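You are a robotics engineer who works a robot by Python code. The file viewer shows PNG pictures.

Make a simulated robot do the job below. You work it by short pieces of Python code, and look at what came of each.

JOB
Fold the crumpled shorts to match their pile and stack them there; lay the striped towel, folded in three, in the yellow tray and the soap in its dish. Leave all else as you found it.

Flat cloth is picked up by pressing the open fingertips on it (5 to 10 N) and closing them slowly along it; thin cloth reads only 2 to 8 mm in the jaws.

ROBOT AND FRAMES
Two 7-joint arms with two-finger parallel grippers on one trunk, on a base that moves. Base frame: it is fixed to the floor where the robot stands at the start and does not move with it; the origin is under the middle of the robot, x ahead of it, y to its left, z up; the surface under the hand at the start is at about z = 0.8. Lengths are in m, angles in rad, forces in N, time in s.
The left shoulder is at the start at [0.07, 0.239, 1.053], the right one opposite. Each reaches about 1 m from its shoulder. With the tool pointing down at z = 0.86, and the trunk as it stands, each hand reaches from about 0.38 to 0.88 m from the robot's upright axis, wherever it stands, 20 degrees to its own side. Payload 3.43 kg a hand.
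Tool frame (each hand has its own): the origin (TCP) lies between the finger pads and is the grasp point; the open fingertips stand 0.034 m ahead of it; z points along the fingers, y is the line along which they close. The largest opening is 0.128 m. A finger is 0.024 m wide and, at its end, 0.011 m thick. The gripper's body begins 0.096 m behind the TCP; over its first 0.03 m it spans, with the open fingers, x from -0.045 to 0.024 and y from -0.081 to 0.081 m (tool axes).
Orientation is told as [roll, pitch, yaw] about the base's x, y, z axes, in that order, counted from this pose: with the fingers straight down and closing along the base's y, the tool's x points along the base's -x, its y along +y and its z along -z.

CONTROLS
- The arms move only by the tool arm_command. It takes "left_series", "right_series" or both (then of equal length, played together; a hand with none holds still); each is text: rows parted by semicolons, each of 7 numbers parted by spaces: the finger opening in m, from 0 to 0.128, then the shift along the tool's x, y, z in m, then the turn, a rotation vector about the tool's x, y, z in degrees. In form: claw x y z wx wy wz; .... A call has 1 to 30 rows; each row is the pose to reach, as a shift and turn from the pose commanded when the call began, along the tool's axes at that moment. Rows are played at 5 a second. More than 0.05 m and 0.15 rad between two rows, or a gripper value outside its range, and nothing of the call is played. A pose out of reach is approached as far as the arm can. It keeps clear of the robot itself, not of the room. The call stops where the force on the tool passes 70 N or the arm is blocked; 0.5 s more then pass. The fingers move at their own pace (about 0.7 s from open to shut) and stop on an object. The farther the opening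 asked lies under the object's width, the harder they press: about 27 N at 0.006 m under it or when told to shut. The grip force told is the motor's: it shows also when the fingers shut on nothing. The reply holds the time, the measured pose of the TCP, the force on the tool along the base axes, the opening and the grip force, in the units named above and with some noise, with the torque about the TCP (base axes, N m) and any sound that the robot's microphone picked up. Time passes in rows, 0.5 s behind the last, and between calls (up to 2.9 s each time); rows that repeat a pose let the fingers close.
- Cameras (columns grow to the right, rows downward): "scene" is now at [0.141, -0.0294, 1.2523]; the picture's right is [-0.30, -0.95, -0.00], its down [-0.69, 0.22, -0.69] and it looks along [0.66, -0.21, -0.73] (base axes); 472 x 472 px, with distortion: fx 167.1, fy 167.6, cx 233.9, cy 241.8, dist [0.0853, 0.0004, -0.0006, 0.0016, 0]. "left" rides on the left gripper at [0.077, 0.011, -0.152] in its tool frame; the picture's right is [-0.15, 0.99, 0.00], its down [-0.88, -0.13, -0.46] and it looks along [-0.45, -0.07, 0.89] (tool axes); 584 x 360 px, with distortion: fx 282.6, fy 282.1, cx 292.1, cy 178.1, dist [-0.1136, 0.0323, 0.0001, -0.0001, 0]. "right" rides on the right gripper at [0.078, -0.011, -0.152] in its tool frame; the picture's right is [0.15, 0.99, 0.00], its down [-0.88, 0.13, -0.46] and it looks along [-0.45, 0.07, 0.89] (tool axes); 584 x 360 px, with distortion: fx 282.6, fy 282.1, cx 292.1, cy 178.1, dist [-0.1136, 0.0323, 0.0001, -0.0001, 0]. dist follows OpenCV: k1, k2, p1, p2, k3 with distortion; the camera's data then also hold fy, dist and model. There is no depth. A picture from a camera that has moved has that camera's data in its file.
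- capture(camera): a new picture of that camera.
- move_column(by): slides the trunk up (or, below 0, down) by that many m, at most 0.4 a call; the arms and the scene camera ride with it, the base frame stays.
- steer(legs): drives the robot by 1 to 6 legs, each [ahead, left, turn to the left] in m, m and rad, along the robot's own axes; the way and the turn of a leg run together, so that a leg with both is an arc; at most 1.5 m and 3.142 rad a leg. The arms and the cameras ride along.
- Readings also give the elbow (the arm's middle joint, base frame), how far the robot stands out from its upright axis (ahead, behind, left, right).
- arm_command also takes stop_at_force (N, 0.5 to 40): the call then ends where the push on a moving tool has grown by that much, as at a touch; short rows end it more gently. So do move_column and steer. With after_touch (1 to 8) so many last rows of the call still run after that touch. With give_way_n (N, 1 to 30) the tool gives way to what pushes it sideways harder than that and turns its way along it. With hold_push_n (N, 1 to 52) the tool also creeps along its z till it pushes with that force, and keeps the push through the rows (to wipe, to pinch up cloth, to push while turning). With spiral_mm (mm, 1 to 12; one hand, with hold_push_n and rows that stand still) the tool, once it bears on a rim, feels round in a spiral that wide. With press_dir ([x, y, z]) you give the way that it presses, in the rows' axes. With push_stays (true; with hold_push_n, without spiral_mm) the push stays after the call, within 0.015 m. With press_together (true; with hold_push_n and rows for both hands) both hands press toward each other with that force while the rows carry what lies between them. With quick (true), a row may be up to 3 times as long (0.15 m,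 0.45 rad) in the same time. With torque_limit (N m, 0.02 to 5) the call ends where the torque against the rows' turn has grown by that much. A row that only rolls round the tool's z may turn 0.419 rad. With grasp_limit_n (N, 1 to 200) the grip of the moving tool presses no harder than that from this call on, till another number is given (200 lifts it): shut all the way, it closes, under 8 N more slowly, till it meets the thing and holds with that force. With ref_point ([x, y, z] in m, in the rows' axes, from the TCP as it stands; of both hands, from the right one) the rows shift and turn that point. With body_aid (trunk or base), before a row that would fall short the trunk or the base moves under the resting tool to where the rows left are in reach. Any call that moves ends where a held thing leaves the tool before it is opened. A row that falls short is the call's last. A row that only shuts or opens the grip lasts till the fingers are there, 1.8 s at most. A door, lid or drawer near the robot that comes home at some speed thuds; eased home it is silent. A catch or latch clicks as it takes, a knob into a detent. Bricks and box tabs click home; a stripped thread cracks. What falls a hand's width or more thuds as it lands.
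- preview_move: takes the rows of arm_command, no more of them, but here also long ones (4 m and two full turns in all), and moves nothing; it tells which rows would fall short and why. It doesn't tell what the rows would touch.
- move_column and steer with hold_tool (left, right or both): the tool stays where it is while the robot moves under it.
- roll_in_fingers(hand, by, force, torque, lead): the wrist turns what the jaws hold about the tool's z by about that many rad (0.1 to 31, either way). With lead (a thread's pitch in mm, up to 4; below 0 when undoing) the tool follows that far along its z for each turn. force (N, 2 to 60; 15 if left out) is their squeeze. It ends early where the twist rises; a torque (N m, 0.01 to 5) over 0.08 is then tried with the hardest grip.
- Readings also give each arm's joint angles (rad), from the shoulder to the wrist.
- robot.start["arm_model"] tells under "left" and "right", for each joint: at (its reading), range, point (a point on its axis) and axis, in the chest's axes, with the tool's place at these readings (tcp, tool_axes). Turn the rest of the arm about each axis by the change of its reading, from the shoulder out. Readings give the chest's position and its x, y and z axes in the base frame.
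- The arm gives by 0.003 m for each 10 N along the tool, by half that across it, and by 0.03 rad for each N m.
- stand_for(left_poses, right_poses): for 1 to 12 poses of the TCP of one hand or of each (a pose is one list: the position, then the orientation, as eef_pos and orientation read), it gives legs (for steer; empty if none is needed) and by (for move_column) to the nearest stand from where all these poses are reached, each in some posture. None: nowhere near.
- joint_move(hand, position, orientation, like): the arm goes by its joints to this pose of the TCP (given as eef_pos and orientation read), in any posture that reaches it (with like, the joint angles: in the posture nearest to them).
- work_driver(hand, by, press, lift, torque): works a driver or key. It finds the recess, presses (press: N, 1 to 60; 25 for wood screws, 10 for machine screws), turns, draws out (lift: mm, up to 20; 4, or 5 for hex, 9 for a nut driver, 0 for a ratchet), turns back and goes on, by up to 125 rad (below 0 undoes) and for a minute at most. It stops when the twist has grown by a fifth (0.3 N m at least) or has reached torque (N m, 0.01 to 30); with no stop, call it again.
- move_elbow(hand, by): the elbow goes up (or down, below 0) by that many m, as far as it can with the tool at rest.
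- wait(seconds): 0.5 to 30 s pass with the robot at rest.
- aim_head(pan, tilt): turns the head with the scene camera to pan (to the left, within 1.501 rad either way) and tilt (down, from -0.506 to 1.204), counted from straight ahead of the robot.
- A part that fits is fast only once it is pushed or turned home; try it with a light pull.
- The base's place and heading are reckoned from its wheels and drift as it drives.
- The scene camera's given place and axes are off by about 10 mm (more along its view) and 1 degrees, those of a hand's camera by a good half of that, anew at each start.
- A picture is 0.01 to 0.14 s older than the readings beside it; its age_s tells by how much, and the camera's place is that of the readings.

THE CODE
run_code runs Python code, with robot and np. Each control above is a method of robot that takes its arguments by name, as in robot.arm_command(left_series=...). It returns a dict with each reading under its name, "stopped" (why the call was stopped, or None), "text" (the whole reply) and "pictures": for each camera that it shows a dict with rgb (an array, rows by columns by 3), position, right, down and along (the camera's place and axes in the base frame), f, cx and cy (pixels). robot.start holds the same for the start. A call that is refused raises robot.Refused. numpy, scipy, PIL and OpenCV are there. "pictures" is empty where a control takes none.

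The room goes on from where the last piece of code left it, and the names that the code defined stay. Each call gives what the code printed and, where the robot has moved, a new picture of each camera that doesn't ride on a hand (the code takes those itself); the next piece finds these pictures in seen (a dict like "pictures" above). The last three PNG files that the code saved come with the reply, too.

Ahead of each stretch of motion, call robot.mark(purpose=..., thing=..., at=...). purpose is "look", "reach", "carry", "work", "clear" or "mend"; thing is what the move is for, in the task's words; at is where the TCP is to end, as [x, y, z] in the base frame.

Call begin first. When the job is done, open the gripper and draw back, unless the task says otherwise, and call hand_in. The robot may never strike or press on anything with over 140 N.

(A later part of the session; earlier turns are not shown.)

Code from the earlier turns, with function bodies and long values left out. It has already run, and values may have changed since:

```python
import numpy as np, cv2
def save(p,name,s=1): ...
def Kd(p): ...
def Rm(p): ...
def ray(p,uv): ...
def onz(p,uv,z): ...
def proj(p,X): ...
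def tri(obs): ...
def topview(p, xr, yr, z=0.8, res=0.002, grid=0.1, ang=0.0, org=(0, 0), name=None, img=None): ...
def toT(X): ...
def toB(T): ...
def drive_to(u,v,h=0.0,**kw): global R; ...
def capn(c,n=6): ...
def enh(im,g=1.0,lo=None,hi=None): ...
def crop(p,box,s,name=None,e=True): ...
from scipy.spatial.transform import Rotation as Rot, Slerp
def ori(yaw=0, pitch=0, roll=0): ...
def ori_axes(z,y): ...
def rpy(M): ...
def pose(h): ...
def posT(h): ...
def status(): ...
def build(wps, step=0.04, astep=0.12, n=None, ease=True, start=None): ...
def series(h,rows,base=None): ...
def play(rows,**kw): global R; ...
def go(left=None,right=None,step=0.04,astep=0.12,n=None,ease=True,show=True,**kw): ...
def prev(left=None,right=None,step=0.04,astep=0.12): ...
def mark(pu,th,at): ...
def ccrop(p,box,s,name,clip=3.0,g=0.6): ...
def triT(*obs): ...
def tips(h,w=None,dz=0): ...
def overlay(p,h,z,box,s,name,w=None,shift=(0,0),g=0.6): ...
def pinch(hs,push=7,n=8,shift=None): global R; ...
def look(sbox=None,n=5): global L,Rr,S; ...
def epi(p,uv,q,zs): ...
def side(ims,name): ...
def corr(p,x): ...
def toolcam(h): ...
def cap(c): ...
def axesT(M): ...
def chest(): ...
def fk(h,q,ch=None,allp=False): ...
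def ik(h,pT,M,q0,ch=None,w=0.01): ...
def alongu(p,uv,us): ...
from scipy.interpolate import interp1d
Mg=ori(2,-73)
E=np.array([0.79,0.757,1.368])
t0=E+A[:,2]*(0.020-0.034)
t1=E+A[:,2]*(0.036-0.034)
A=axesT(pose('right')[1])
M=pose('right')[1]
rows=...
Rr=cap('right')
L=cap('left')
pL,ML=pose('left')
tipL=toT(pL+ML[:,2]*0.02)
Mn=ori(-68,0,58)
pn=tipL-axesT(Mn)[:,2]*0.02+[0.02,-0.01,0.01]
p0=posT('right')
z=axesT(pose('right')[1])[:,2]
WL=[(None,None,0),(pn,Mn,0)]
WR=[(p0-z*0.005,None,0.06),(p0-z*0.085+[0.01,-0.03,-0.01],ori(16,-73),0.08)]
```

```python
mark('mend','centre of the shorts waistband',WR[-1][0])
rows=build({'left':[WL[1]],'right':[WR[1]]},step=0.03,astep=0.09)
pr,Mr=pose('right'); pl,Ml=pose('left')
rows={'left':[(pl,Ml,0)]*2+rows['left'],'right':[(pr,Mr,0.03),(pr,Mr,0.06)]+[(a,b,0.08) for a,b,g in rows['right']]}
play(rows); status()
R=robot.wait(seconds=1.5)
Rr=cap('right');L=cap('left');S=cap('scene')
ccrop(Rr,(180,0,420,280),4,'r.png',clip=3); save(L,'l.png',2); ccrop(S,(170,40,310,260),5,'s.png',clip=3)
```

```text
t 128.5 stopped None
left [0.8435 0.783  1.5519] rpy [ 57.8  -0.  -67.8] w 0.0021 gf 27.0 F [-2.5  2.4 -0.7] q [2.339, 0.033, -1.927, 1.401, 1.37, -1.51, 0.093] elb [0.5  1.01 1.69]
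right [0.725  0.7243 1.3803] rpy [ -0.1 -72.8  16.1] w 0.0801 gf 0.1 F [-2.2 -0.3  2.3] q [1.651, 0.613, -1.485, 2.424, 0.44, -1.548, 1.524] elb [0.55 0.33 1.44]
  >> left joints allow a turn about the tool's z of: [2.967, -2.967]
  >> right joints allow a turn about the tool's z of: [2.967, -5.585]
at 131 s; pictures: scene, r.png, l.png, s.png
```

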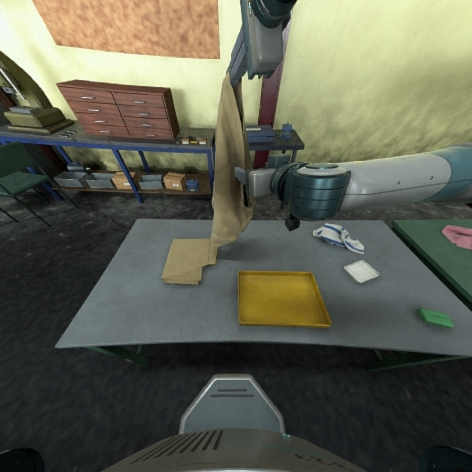

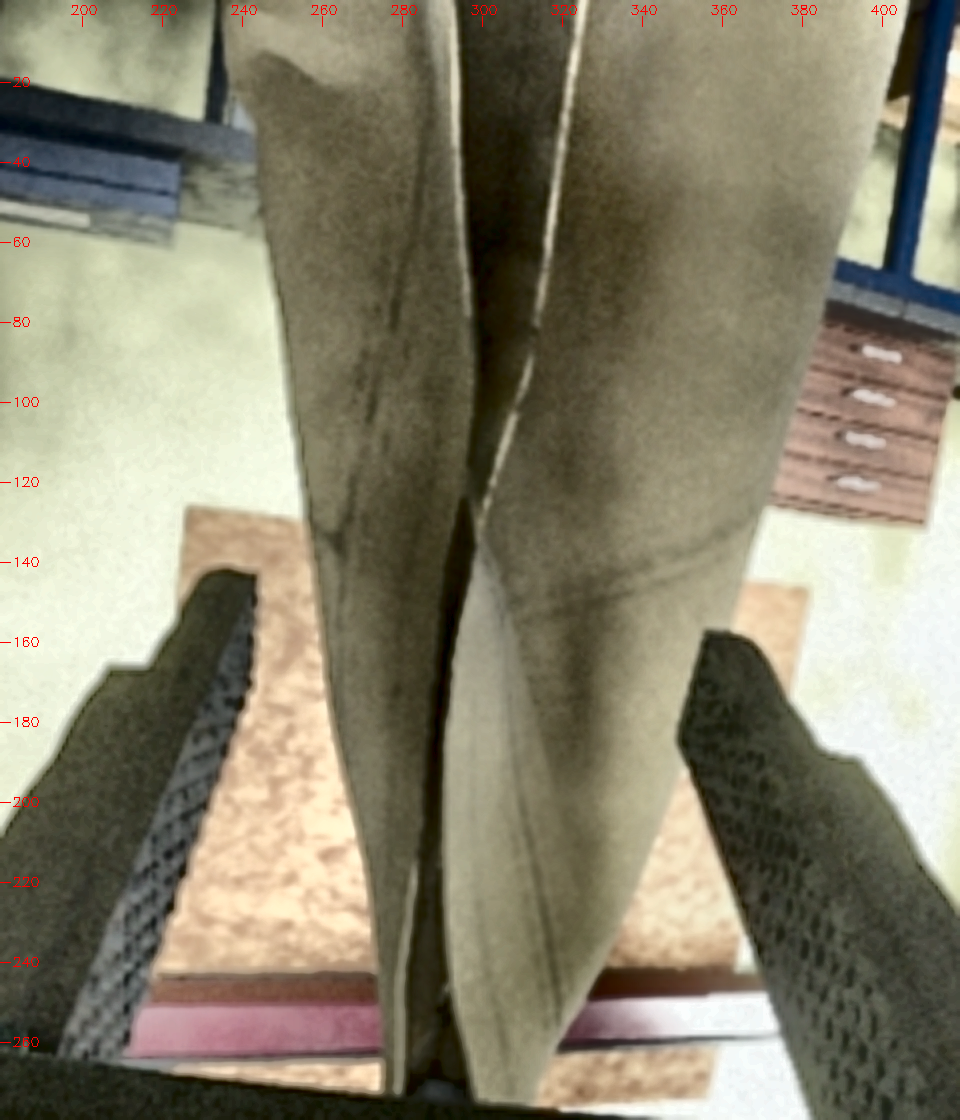

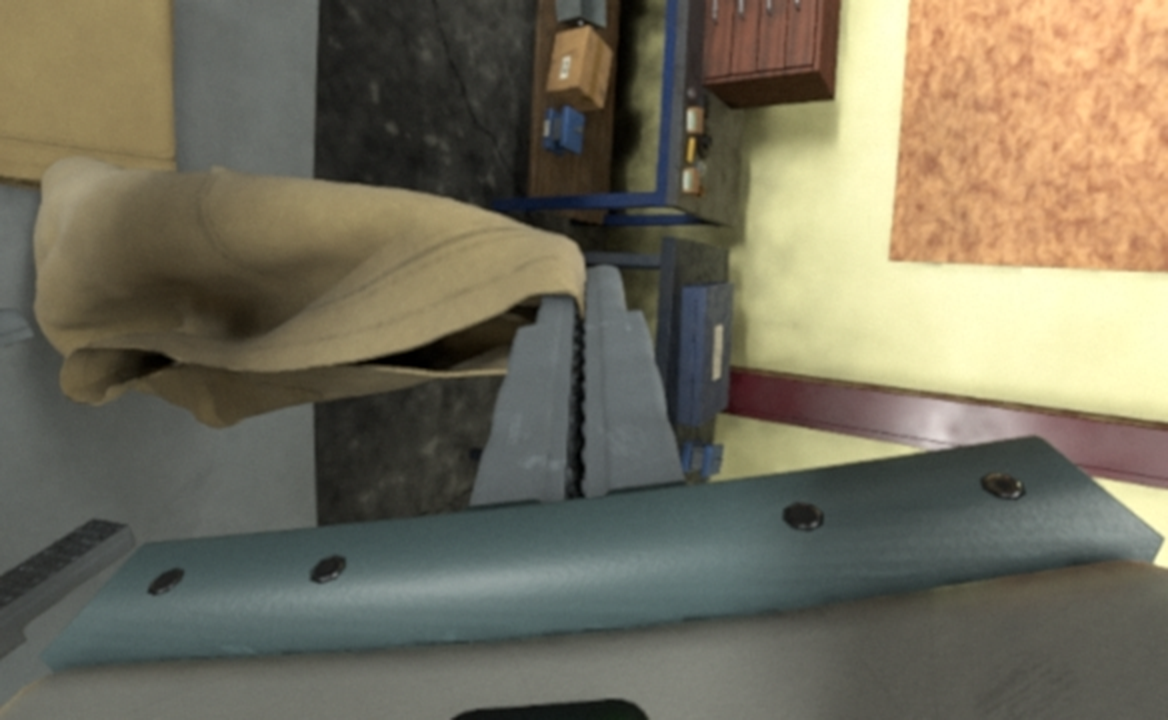

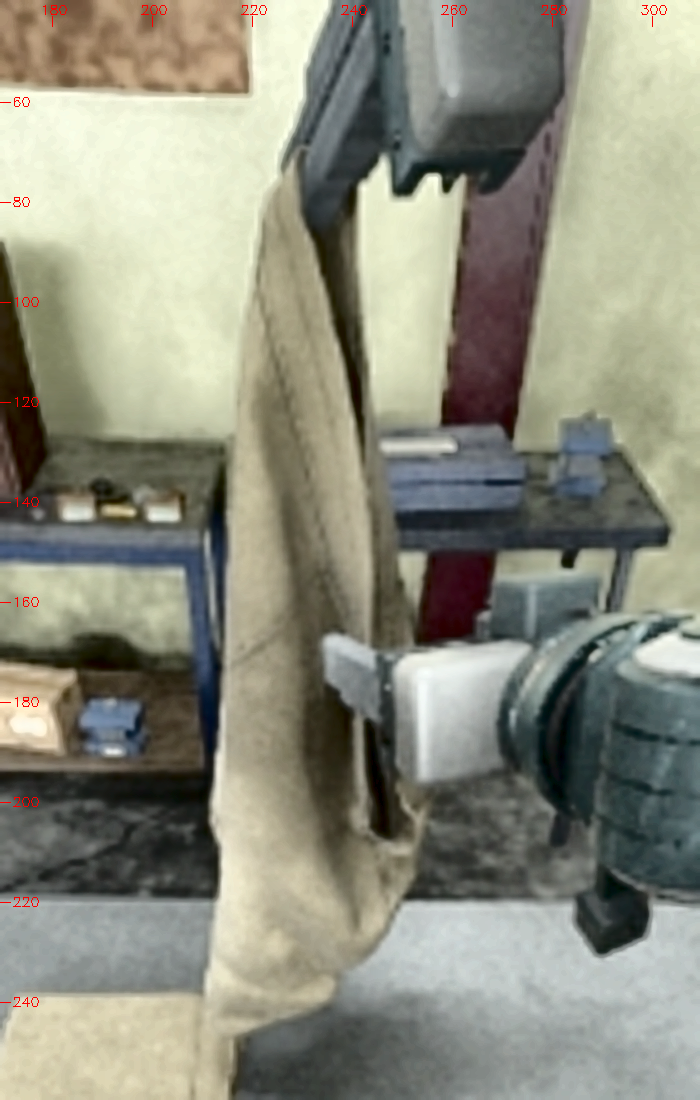

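```python
Rr=cap('right');L=cap('left');S=cap('scene')
ccrop(L,(10,80,300,230),4.2,'l.png',clip=3); ccrop(Rr,(240,80,380,240),6,'r.png',clip=3)
def curve(pts,n=300): 
    pts=np.array(pts,float); return interp1d(np.linspace(0,1,len(pts)),pts,axis=0)(np.linspace(0,1,n))
def tricurve(p,uv,q,cv_):
    best=min((tri([(p,uv),(q,e)]) for e in cv_),key=lambda t:t[1][0]); return toT(best[0]),best[1],proj(q,best[0]).round(0)
eL=curve([(260,148),(225,165),(190,178),(150,184),(110,184),(85,178),(50,174)])
for uv in [(322,20),(314,80),(300,130),(295,150),(290,190),(291,235)]: print('left edge',uv,tricurve(Rr,uv,L,eL))
eR=curve([(252,186),(200,184),(150,184),(100,182),(60,192),(45,200)])
for uv in [(293,20),(297,80),(293,130),(290,150),(286,190),(280,235)]: print('right edge',uv,tricurve(Rr,uv,L,eR))
```

```text
left edge (322, 20) (array([0.8015, 0.7499, 1.2512]), array([0.0031, 0.0031]), array([[ 48., 172.]]))
left edge (314, 80) (array([0.7997, 0.7526, 1.3018]), array([0., 0.]), array([[ 61., 175.]]))
left edge (300, 130) (array([0.8158, 0.7518, 1.3459]), array([0., 0.]), array([[ 96., 181.]]))
left edge (295, 150) (array([0.8202, 0.751 , 1.3653]), array([0.0001, 0.0001]), array([[109., 184.]]))
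left edge (290, 190) (array([0.8325, 0.7557, 1.4075]), array([0., 0.]), array([[145., 184.]]))
left edge (291, 235) (array([0.8676, 0.7772, 1.4709]), array([0.0002, 0.0002]), array([[226., 165.]]))
right edge (293, 20) (array([0.81  , 0.7277, 1.2539]), array([0.0022, 0.0022]), array([[ 59., 190.]]))
right edge (297, 80) (array([0.7968, 0.7363, 1.3051]), array([0.0001, 0.0001]), array([[ 60., 192.]]))
right edge (293, 130) (array([0.8277, 0.7489, 1.3468]), array([0., 0.]), array([[109., 182.]]))
right edge (290, 150) (array([0.8341, 0.7506, 1.3669]), array([0.0001, 0.0001]), array([[125., 183.]]))
right edge (286, 190) (array([0.8428, 0.7549, 1.41  ]), array([0., 0.]), array([[157., 184.]]))
right edge (280, 235) (array([0.8618, 0.7611, 1.4687]), array([0.0001, 0.0001]), array([[218., 185.]]))
at 132 s; pictures: l.png, r.png
```

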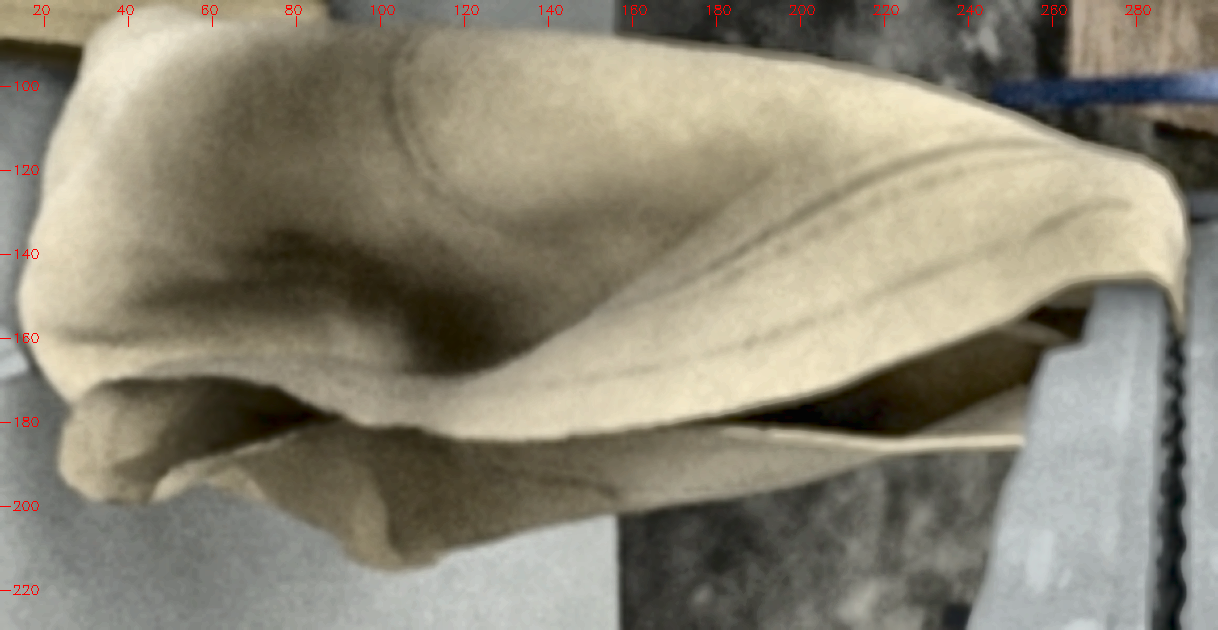

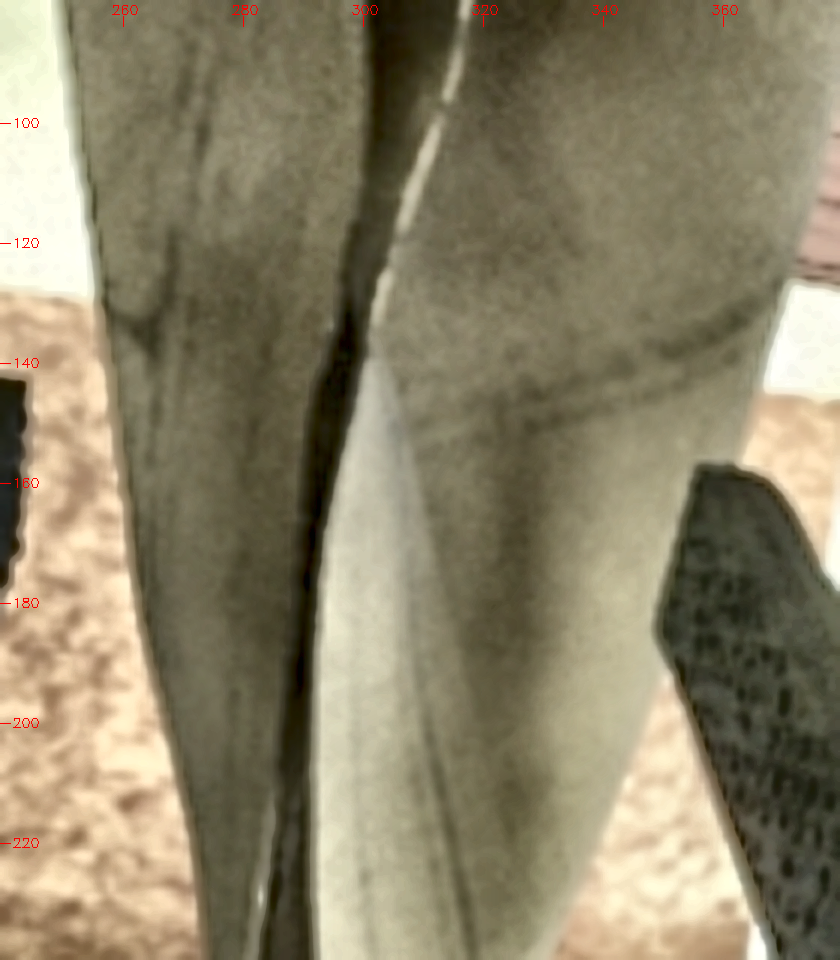

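```python
Mg=ori(10,-75); A=axesT(Mg); E=np.array([0.824,0.750,1.370])
mark('reach','centre of the shorts waistband',E)
go(right=[(E-A[:,2]*0.055,Mg,0.048),(E+A[:,2]*(0.026-0.034),Mg,0.044)],step=0.02,astep=0.07)
Rr=cap('right');L=cap('left')
ccrop(L,(10,80,300,230),4.2,'l.png',clip=3); ccrop(Rr,(230,80,390,260),6,'r.png',clip=3)
```

```text
t 133.7 stopped None
left [0.8435 0.7833 1.5521] rpy [ 57.8  -0.  -67.8] w 0.0021 gf 27.3 F [-2.4  2.1 -0.6] q [2.34, 0.033, -1.927, 1.401, 1.37, -1.51, 0.093] elb [0.5  1.01 1.69]
right [0.8163 0.7483 1.3723] rpy [ -0.3 -75.3  10.4] w 0.043 gf 0.0 F [-3.   0.   3.1] q [1.62, 0.503, -1.534, 2.14, 0.325, -1.47, 1.513] elb [0.57 0.37 1.42]
  >> right joints allow a turn about the tool's z of: [2.967, -5.585]
at 134 s; pictures: scene, l.png, r.png
```

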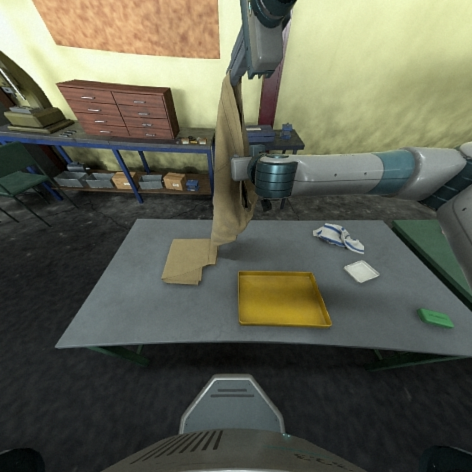

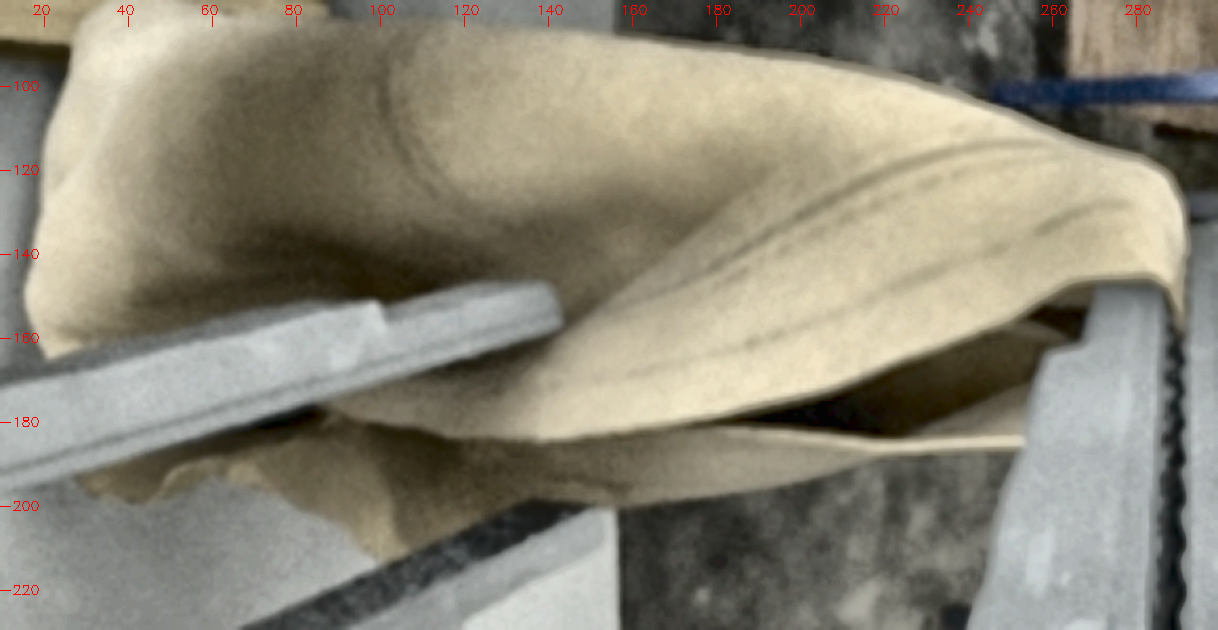

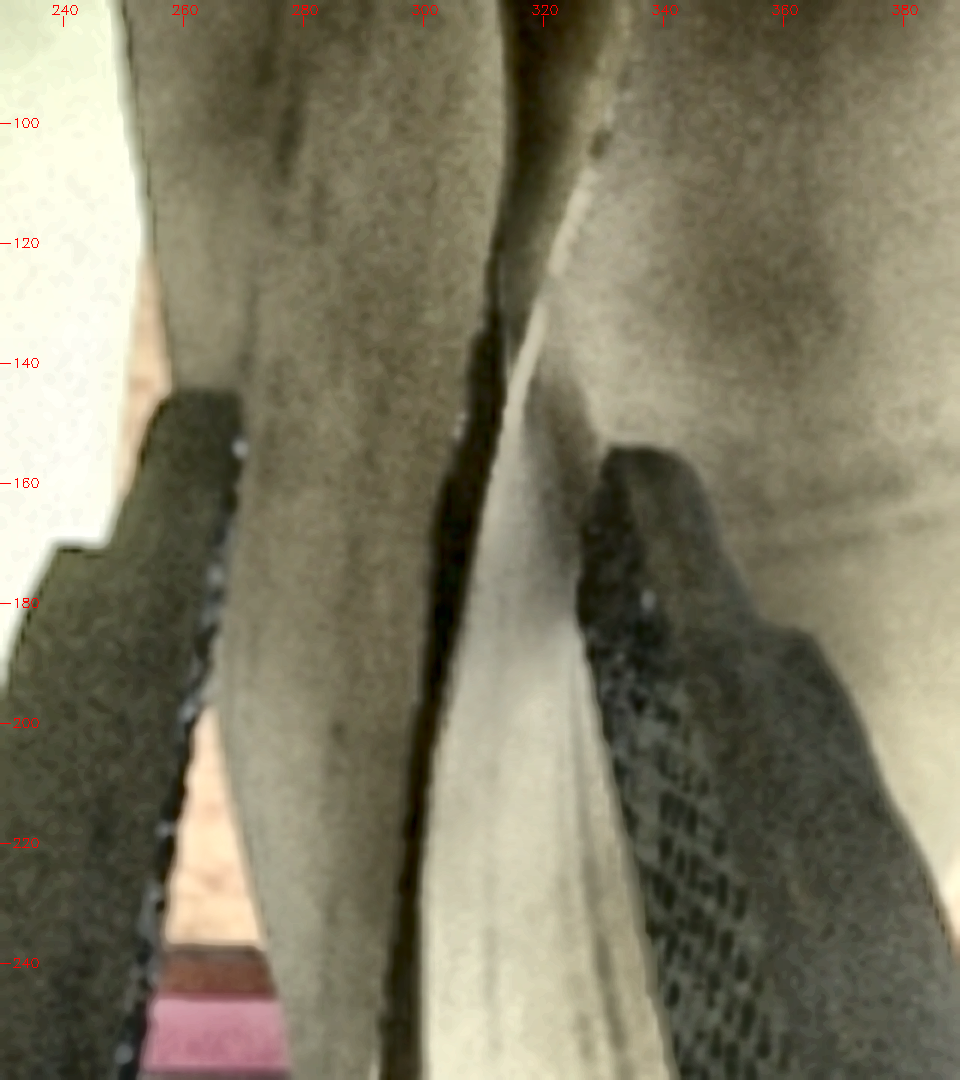

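```python
p0=posT('right'); A=axesT(pose('right')[1]); z=A[:,2]; M=pose('right')[1]
rows=[(toB(p0+z*d+A[:,1]*y),M,g) for d,y,g in [(0.003,0.001,0.032),(0.006,0.001,0.018),(0.008,0.001,0.0),(0.008,0.001,0.0)]]
play({'right':rows}); status()
Rr=cap('right');L=cap('left')
ccrop(L,(10,80,300,230),4.2,'l.png',clip=3); ccrop(Rr,(230,80,390,260),6,'r.png',clip=3)
```

```text
t 135.4 stopped None
left [0.844  0.7831 1.5518] rpy [ 57.8  -0.  -67.8] w 0.0021 gf 26.4 F [-2.5  2.  -1.1] q [2.34, 0.033, -1.927, 1.401, 1.37, -1.51, 0.093] elb [0.5  1.01 1.69]
right [0.8233 0.7513 1.3707] rpy [  0.1 -75.2  10. ] w 0.0032 gf 17.8 F [-2.8  0.3  2.5] q [1.614, 0.494, -1.532, 2.115, 0.323, -1.456, 1.508] elb [0.58 0.37 1.42]
  >> right joints allow a turn about the tool's z of: [2.967, -5.585]
at 136 s; pictures: scene, l.png, r.png
```

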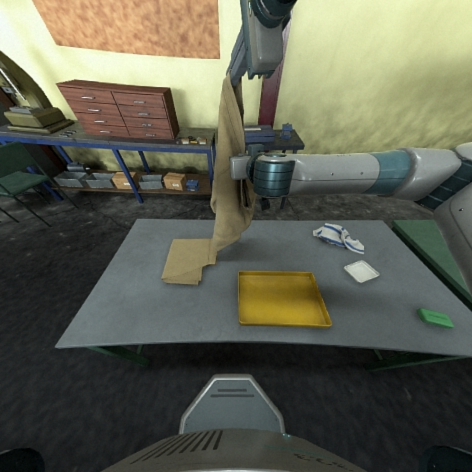

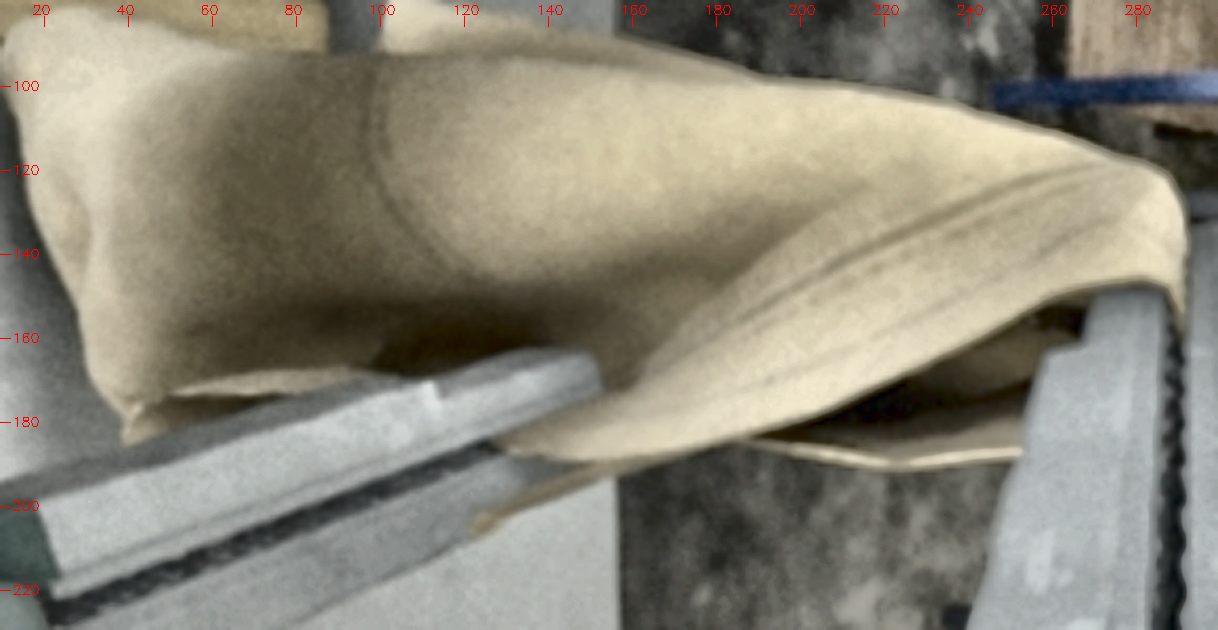

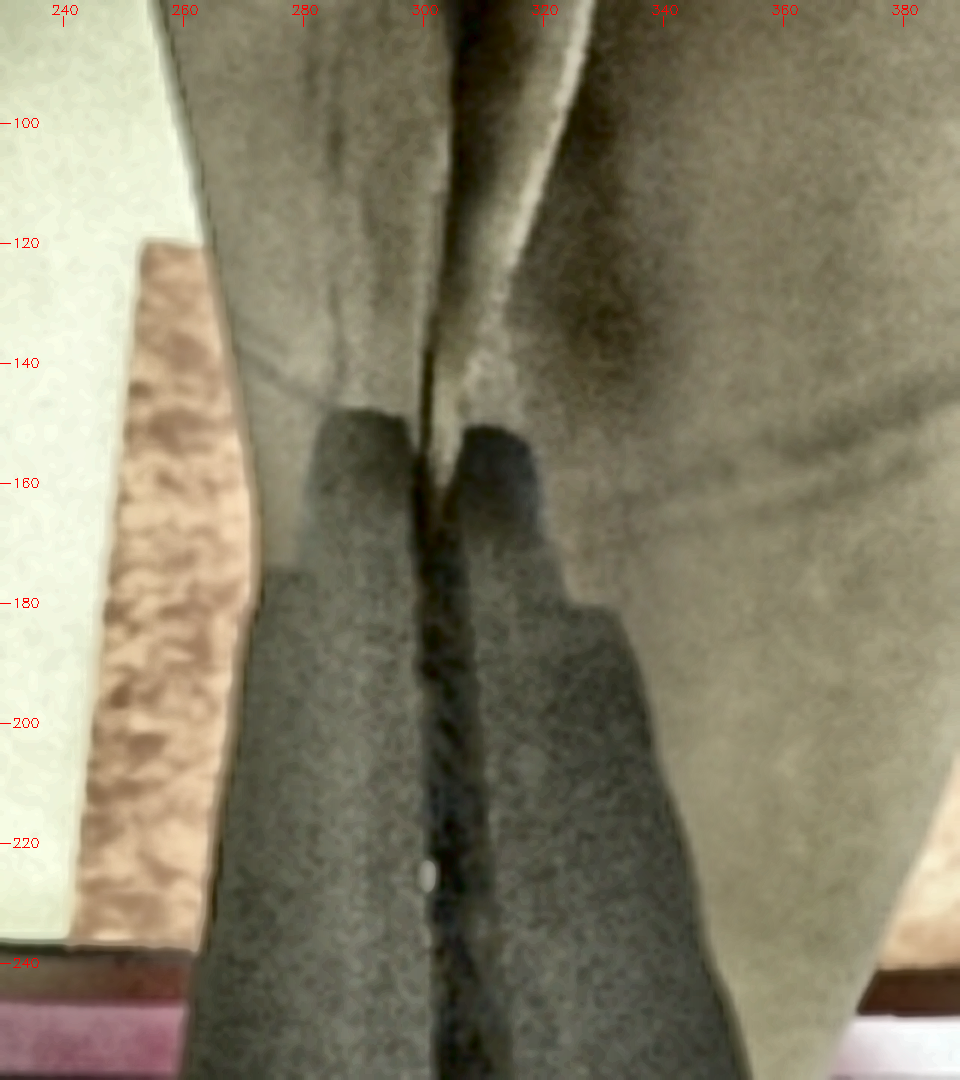

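```python
def orr(yaw,pitch,r): return ori(yaw,pitch)@Rot.from_euler('z',r,degrees=True).as_matrix()
def at(pt,M,d=0.02): return np.array(pt,float)-axesT(M)[:,2]*d
print(Rot.from_matrix(orr(22,-58,90).T@pose('left')[1]).magnitude(), posT('right')+axesT(pose('right')[1])[:,2]*0.02, posT('left')+axesT(pose('left')[1])[:,2]*0.02)
Cs=[np.array(x) for x in [(0.86,0.745,1.41),(0.875,0.74,1.45),(0.88,0.74,1.46)]]
Bs=[Cs[0]+[0.005,0.135,0.097],Cs[1]+[-0.005,0.162,-0.03],Cs[2]+[-0.03,0.10,-0.125]]
MR=[orr(14,-72,-45),orr(18,-68,-88),orr(18,-66,-90)]; ML=[orr(3,-65,42),orr(-12,-75,0),orr(-18,-82,-20)]
WR=[(at(c_,m),m,0) for c_,m in zip(Cs,MR)]; WL=[(at(b,m),m,0) for b,m in zip(Bs,ML)]
prev(left=WL,right=WR,step=0.03,astep=0.1)
R=robot.wait(seconds=0.5); print(R['right_gripper_width'],R['right_finger_force'])
```

```text
0.005045056010706263 [0.8424 0.7547 1.3656] [0.8596 0.7895 1.5411]
rows 21 every row is in reach
0.0032 17.6
at 139 s; pictures: scene
```

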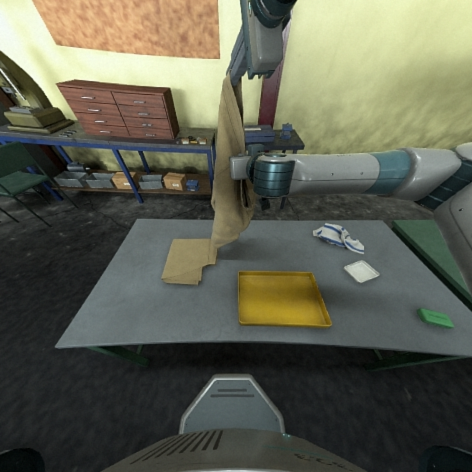

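```python
mark('work','shorts, leg on leg',WL[-1][0])
go(left=WL,right=WR,step=0.03,astep=0.1)
look((130,60,350,300),n=1)
```

```text
t 144.5 stopped None
left [0.8316 0.847  1.3389] rpy [-67.9 -68.5  51.2] w 0.0021 gf 26.9 F [-4.5  1.4  5.7] q [1.578, 0.625, -1.667, 2.138, 0.068, -1.192, 1.953] elb [0.55 1.25 1.4 ]
right [0.8629 0.7364 1.4668] rpy [-65.7   0.  107.7] w 0.0035 gf 18.4 F [-2.5  0.7 -2.9] q [2.222, 0.492, -2.002, 1.881, 0.876, -0.86, -0.049] elb [0.5  0.37 1.63]
  >> left joints allow a turn about the tool's z of: [5.76, -2.793]
  >> right joints allow a turn about the tool's z of: [4.712, -3.491]
at 145 s; pictures: scene, l.png, r.png, s.png
```

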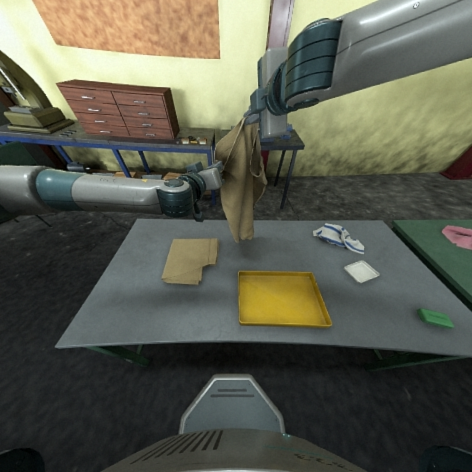

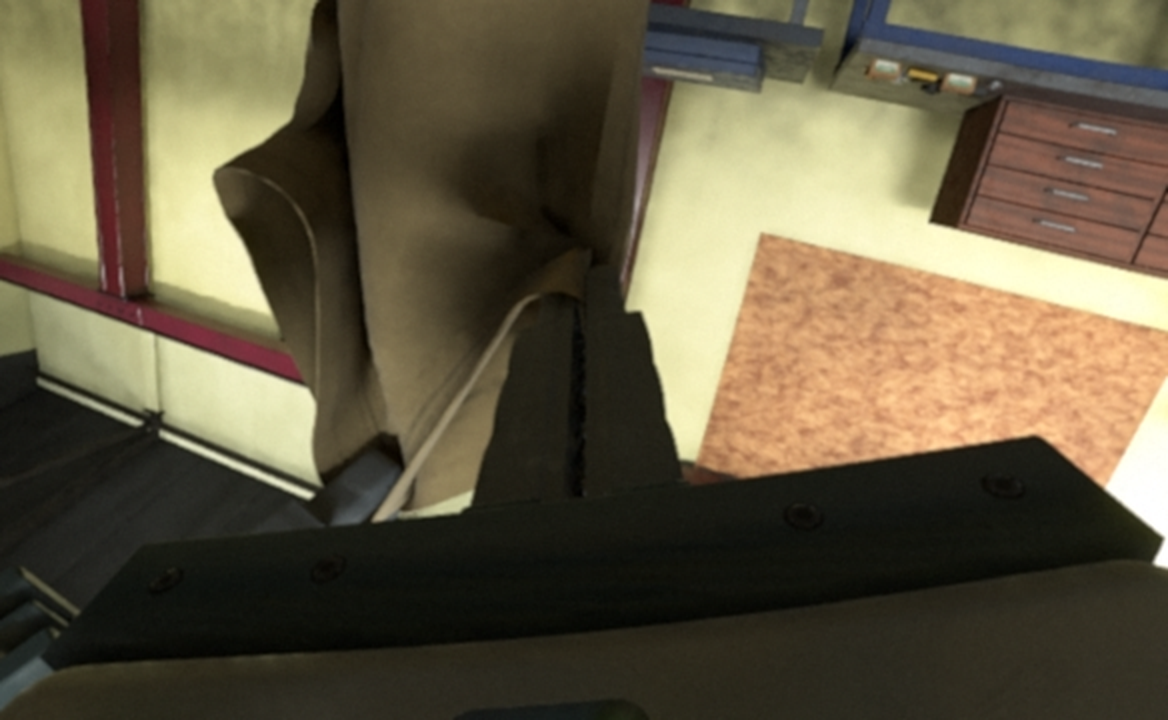

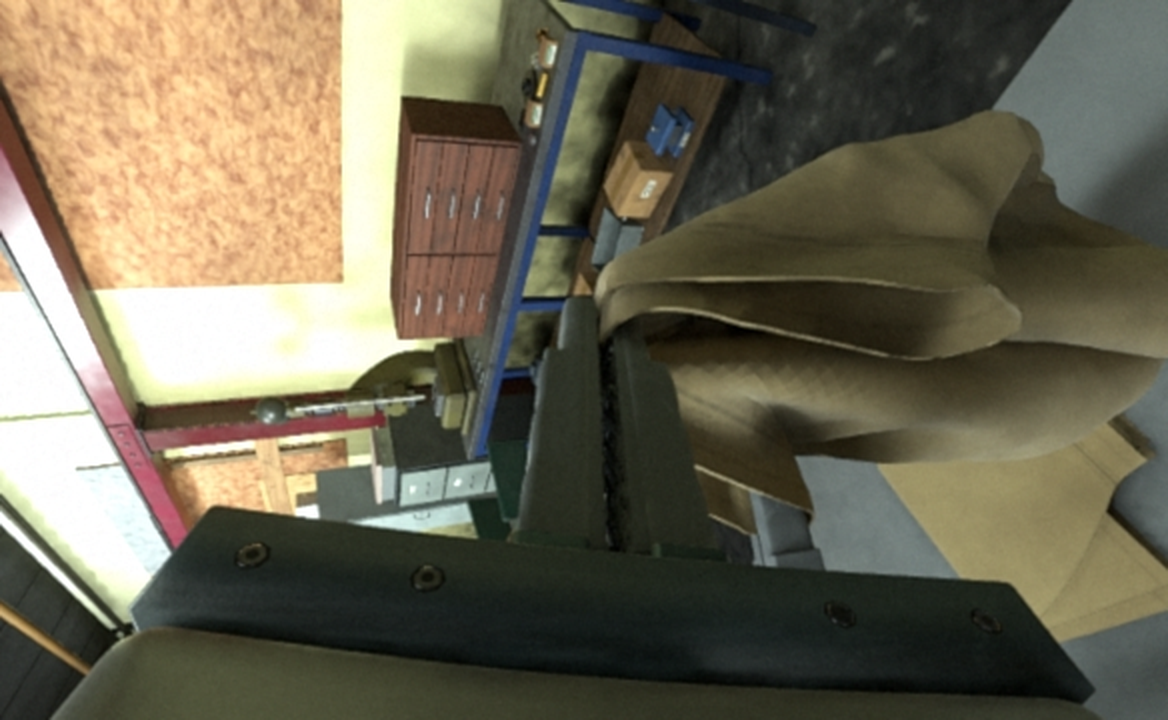

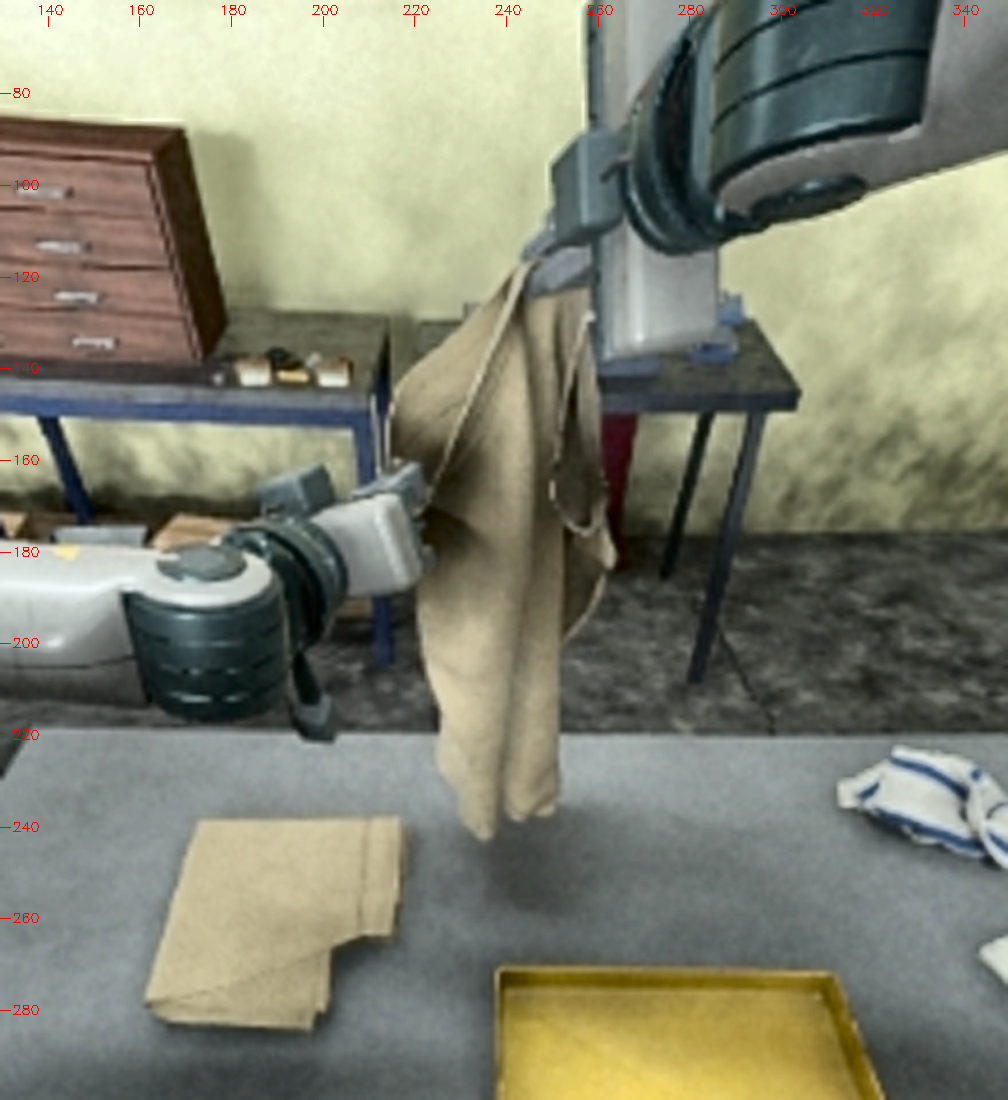

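```python
S=cap('scene');L=cap('left');Rr=cap('right')
print(triT((S,(256,176)),(Rr,(510,158))),triT((L,(112,86)),(Rr,(510,158))))
ccrop(L,(90,0,340,280),4,'l.png',clip=3); ccrop(Rr,(280,40,584,290),4,'r.png',clip=3)
```

```text
(array([0.8466, 0.7079, 1.2891]), array([0.0006, 0.0006])) (array([0.8383, 0.6989, 1.3147]), array([0.0006, 0.0006]))
at 148 s; pictures: l.png, r.png
```

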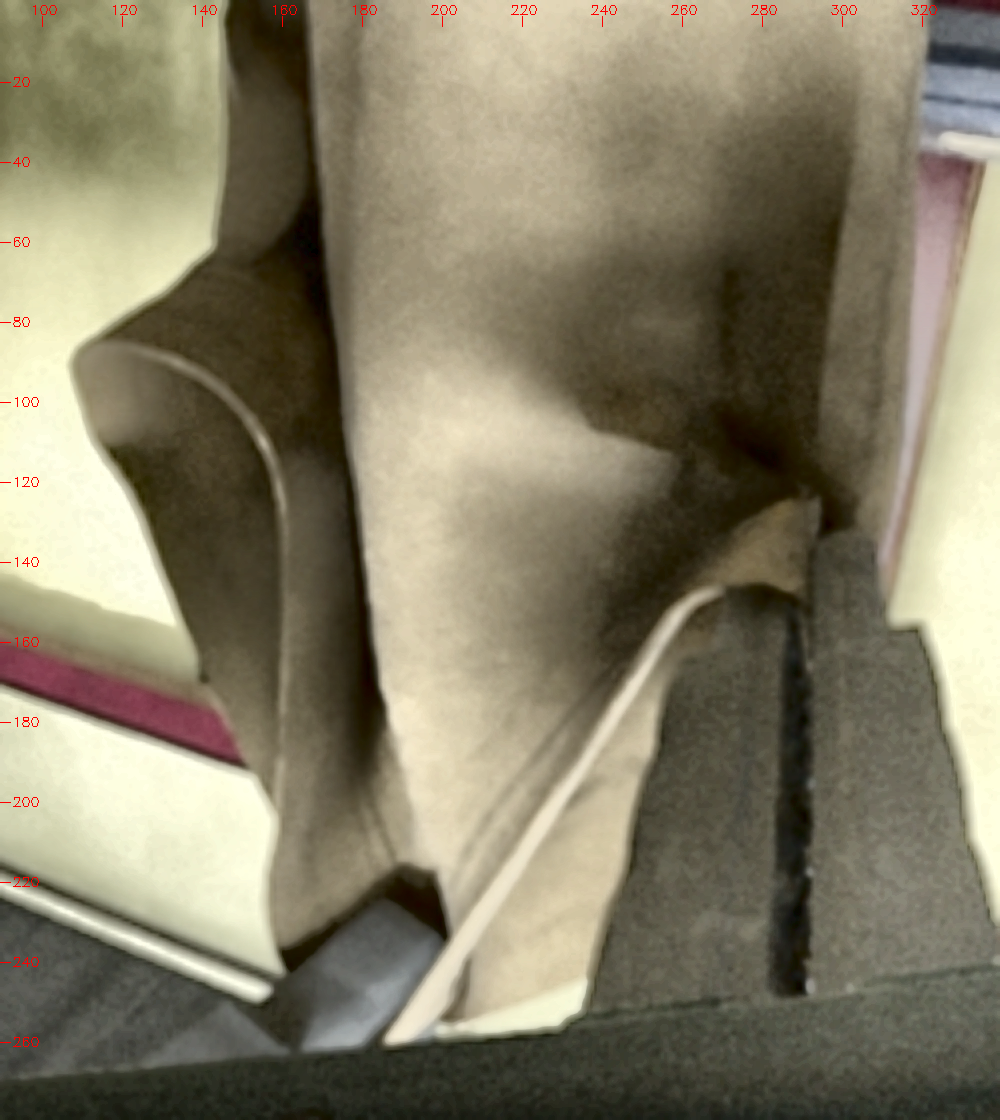

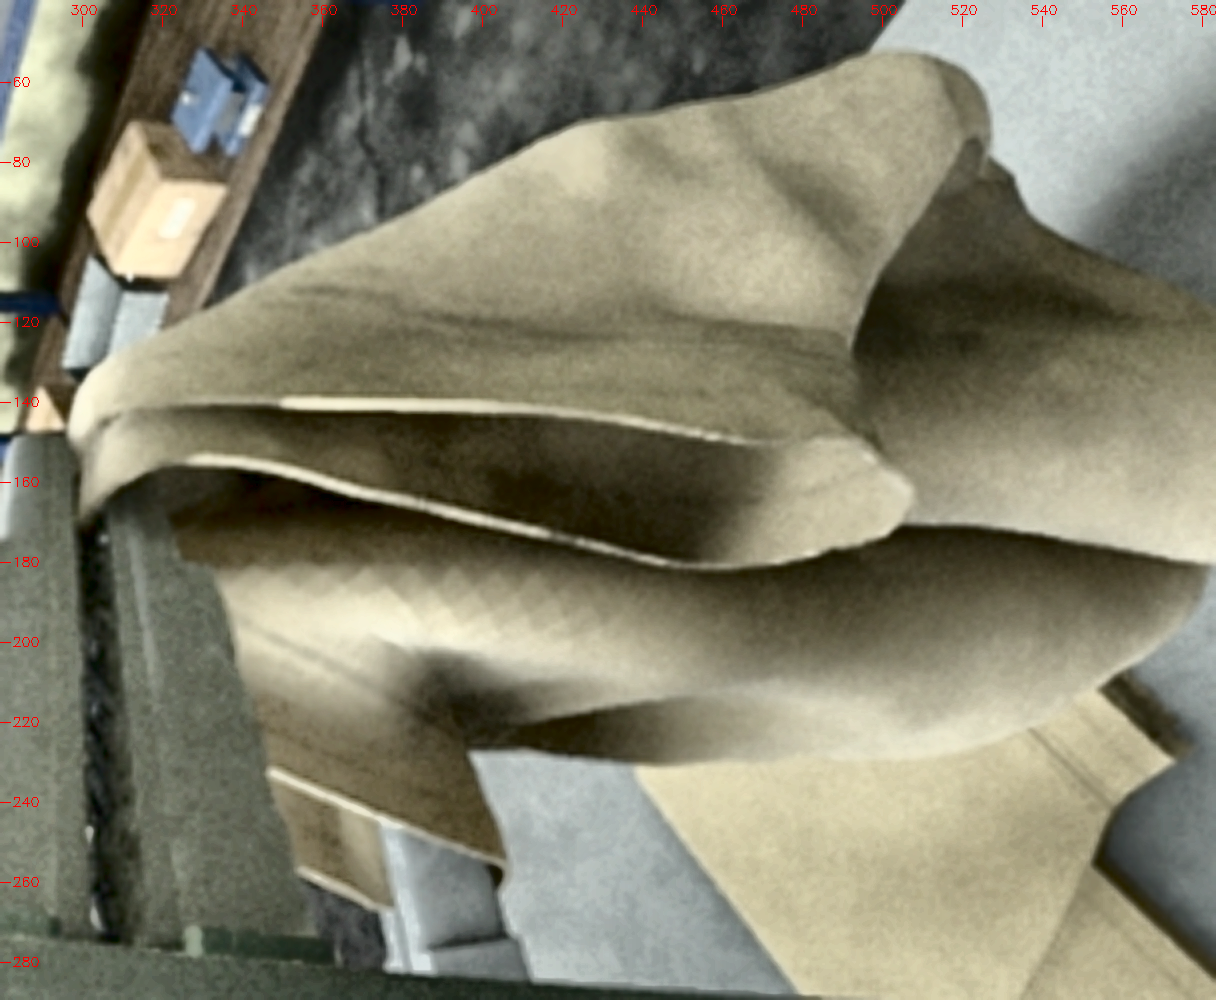

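```python
M1=orr(-12,-82,-25); p1=at([0.845,0.778,1.312],M1)
mark('work','shorts, leg on leg',p1)
go(left=[(p1,M1,0)],step=0.025,show=False)
z=axesT(M1)[:,2]; M2=orr(-8,-82,-5)
mark('clear','waist corner of the shorts',p1-z*0.1)
pl,Ml=pose('left')
rows=build({'left':[(p1-z*0.045+[0,0.008,0.006],M1,0.03),(p1-z*0.10+[0,-0.03,0.005],M2,0.125)]},step=0.02,astep=0.08)['left']
rows=[(pl+toB(axesT(Ml)[:,1])*0.008,Ml,0.018),(pl+toB(axesT(Ml)[:,1])*0.010,Ml,0.022)]+[(a,b,max(g,0.022)) for a,b,g in rows]
play({'left':rows}); status()
R=robot.wait(seconds=1.5)
S=cap('scene');L=cap('left');Rr=cap('right')
ccrop(L,(150,0,420,280),4,'l.png',clip=3); ccrop(Rr,(280,40,584,300),4,'r.png',clip=3); ccrop(S,(180,100,300,260),6,'s.png',clip=3)
```

```text
t 152.2 stopped None
left [0.7337 0.7759 1.3361] rpy [-37.2 -80.2  31. ] w 0.1242 gf 0.1 F [ 7.5  8.3 13.1] q [1.623, 0.29, -1.719, 2.29, 0.127, -1.864, 1.855] elb [0.6  1.12 1.42]
right [0.8596 0.734  1.4627] rpy [-64.7   0.5 108.2] w 0.0046 gf 22.0 F [-14.1  -4.3 -10.3] q [2.241, 0.492, -2.023, 1.885, 0.908, -0.841, -0.07] elb [0.5  0.37 1.63]
  >> left joints allow a turn about the tool's z of: [5.934, -2.618]
at 154 s; pictures: scene, l.png, r.png, s.png
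```

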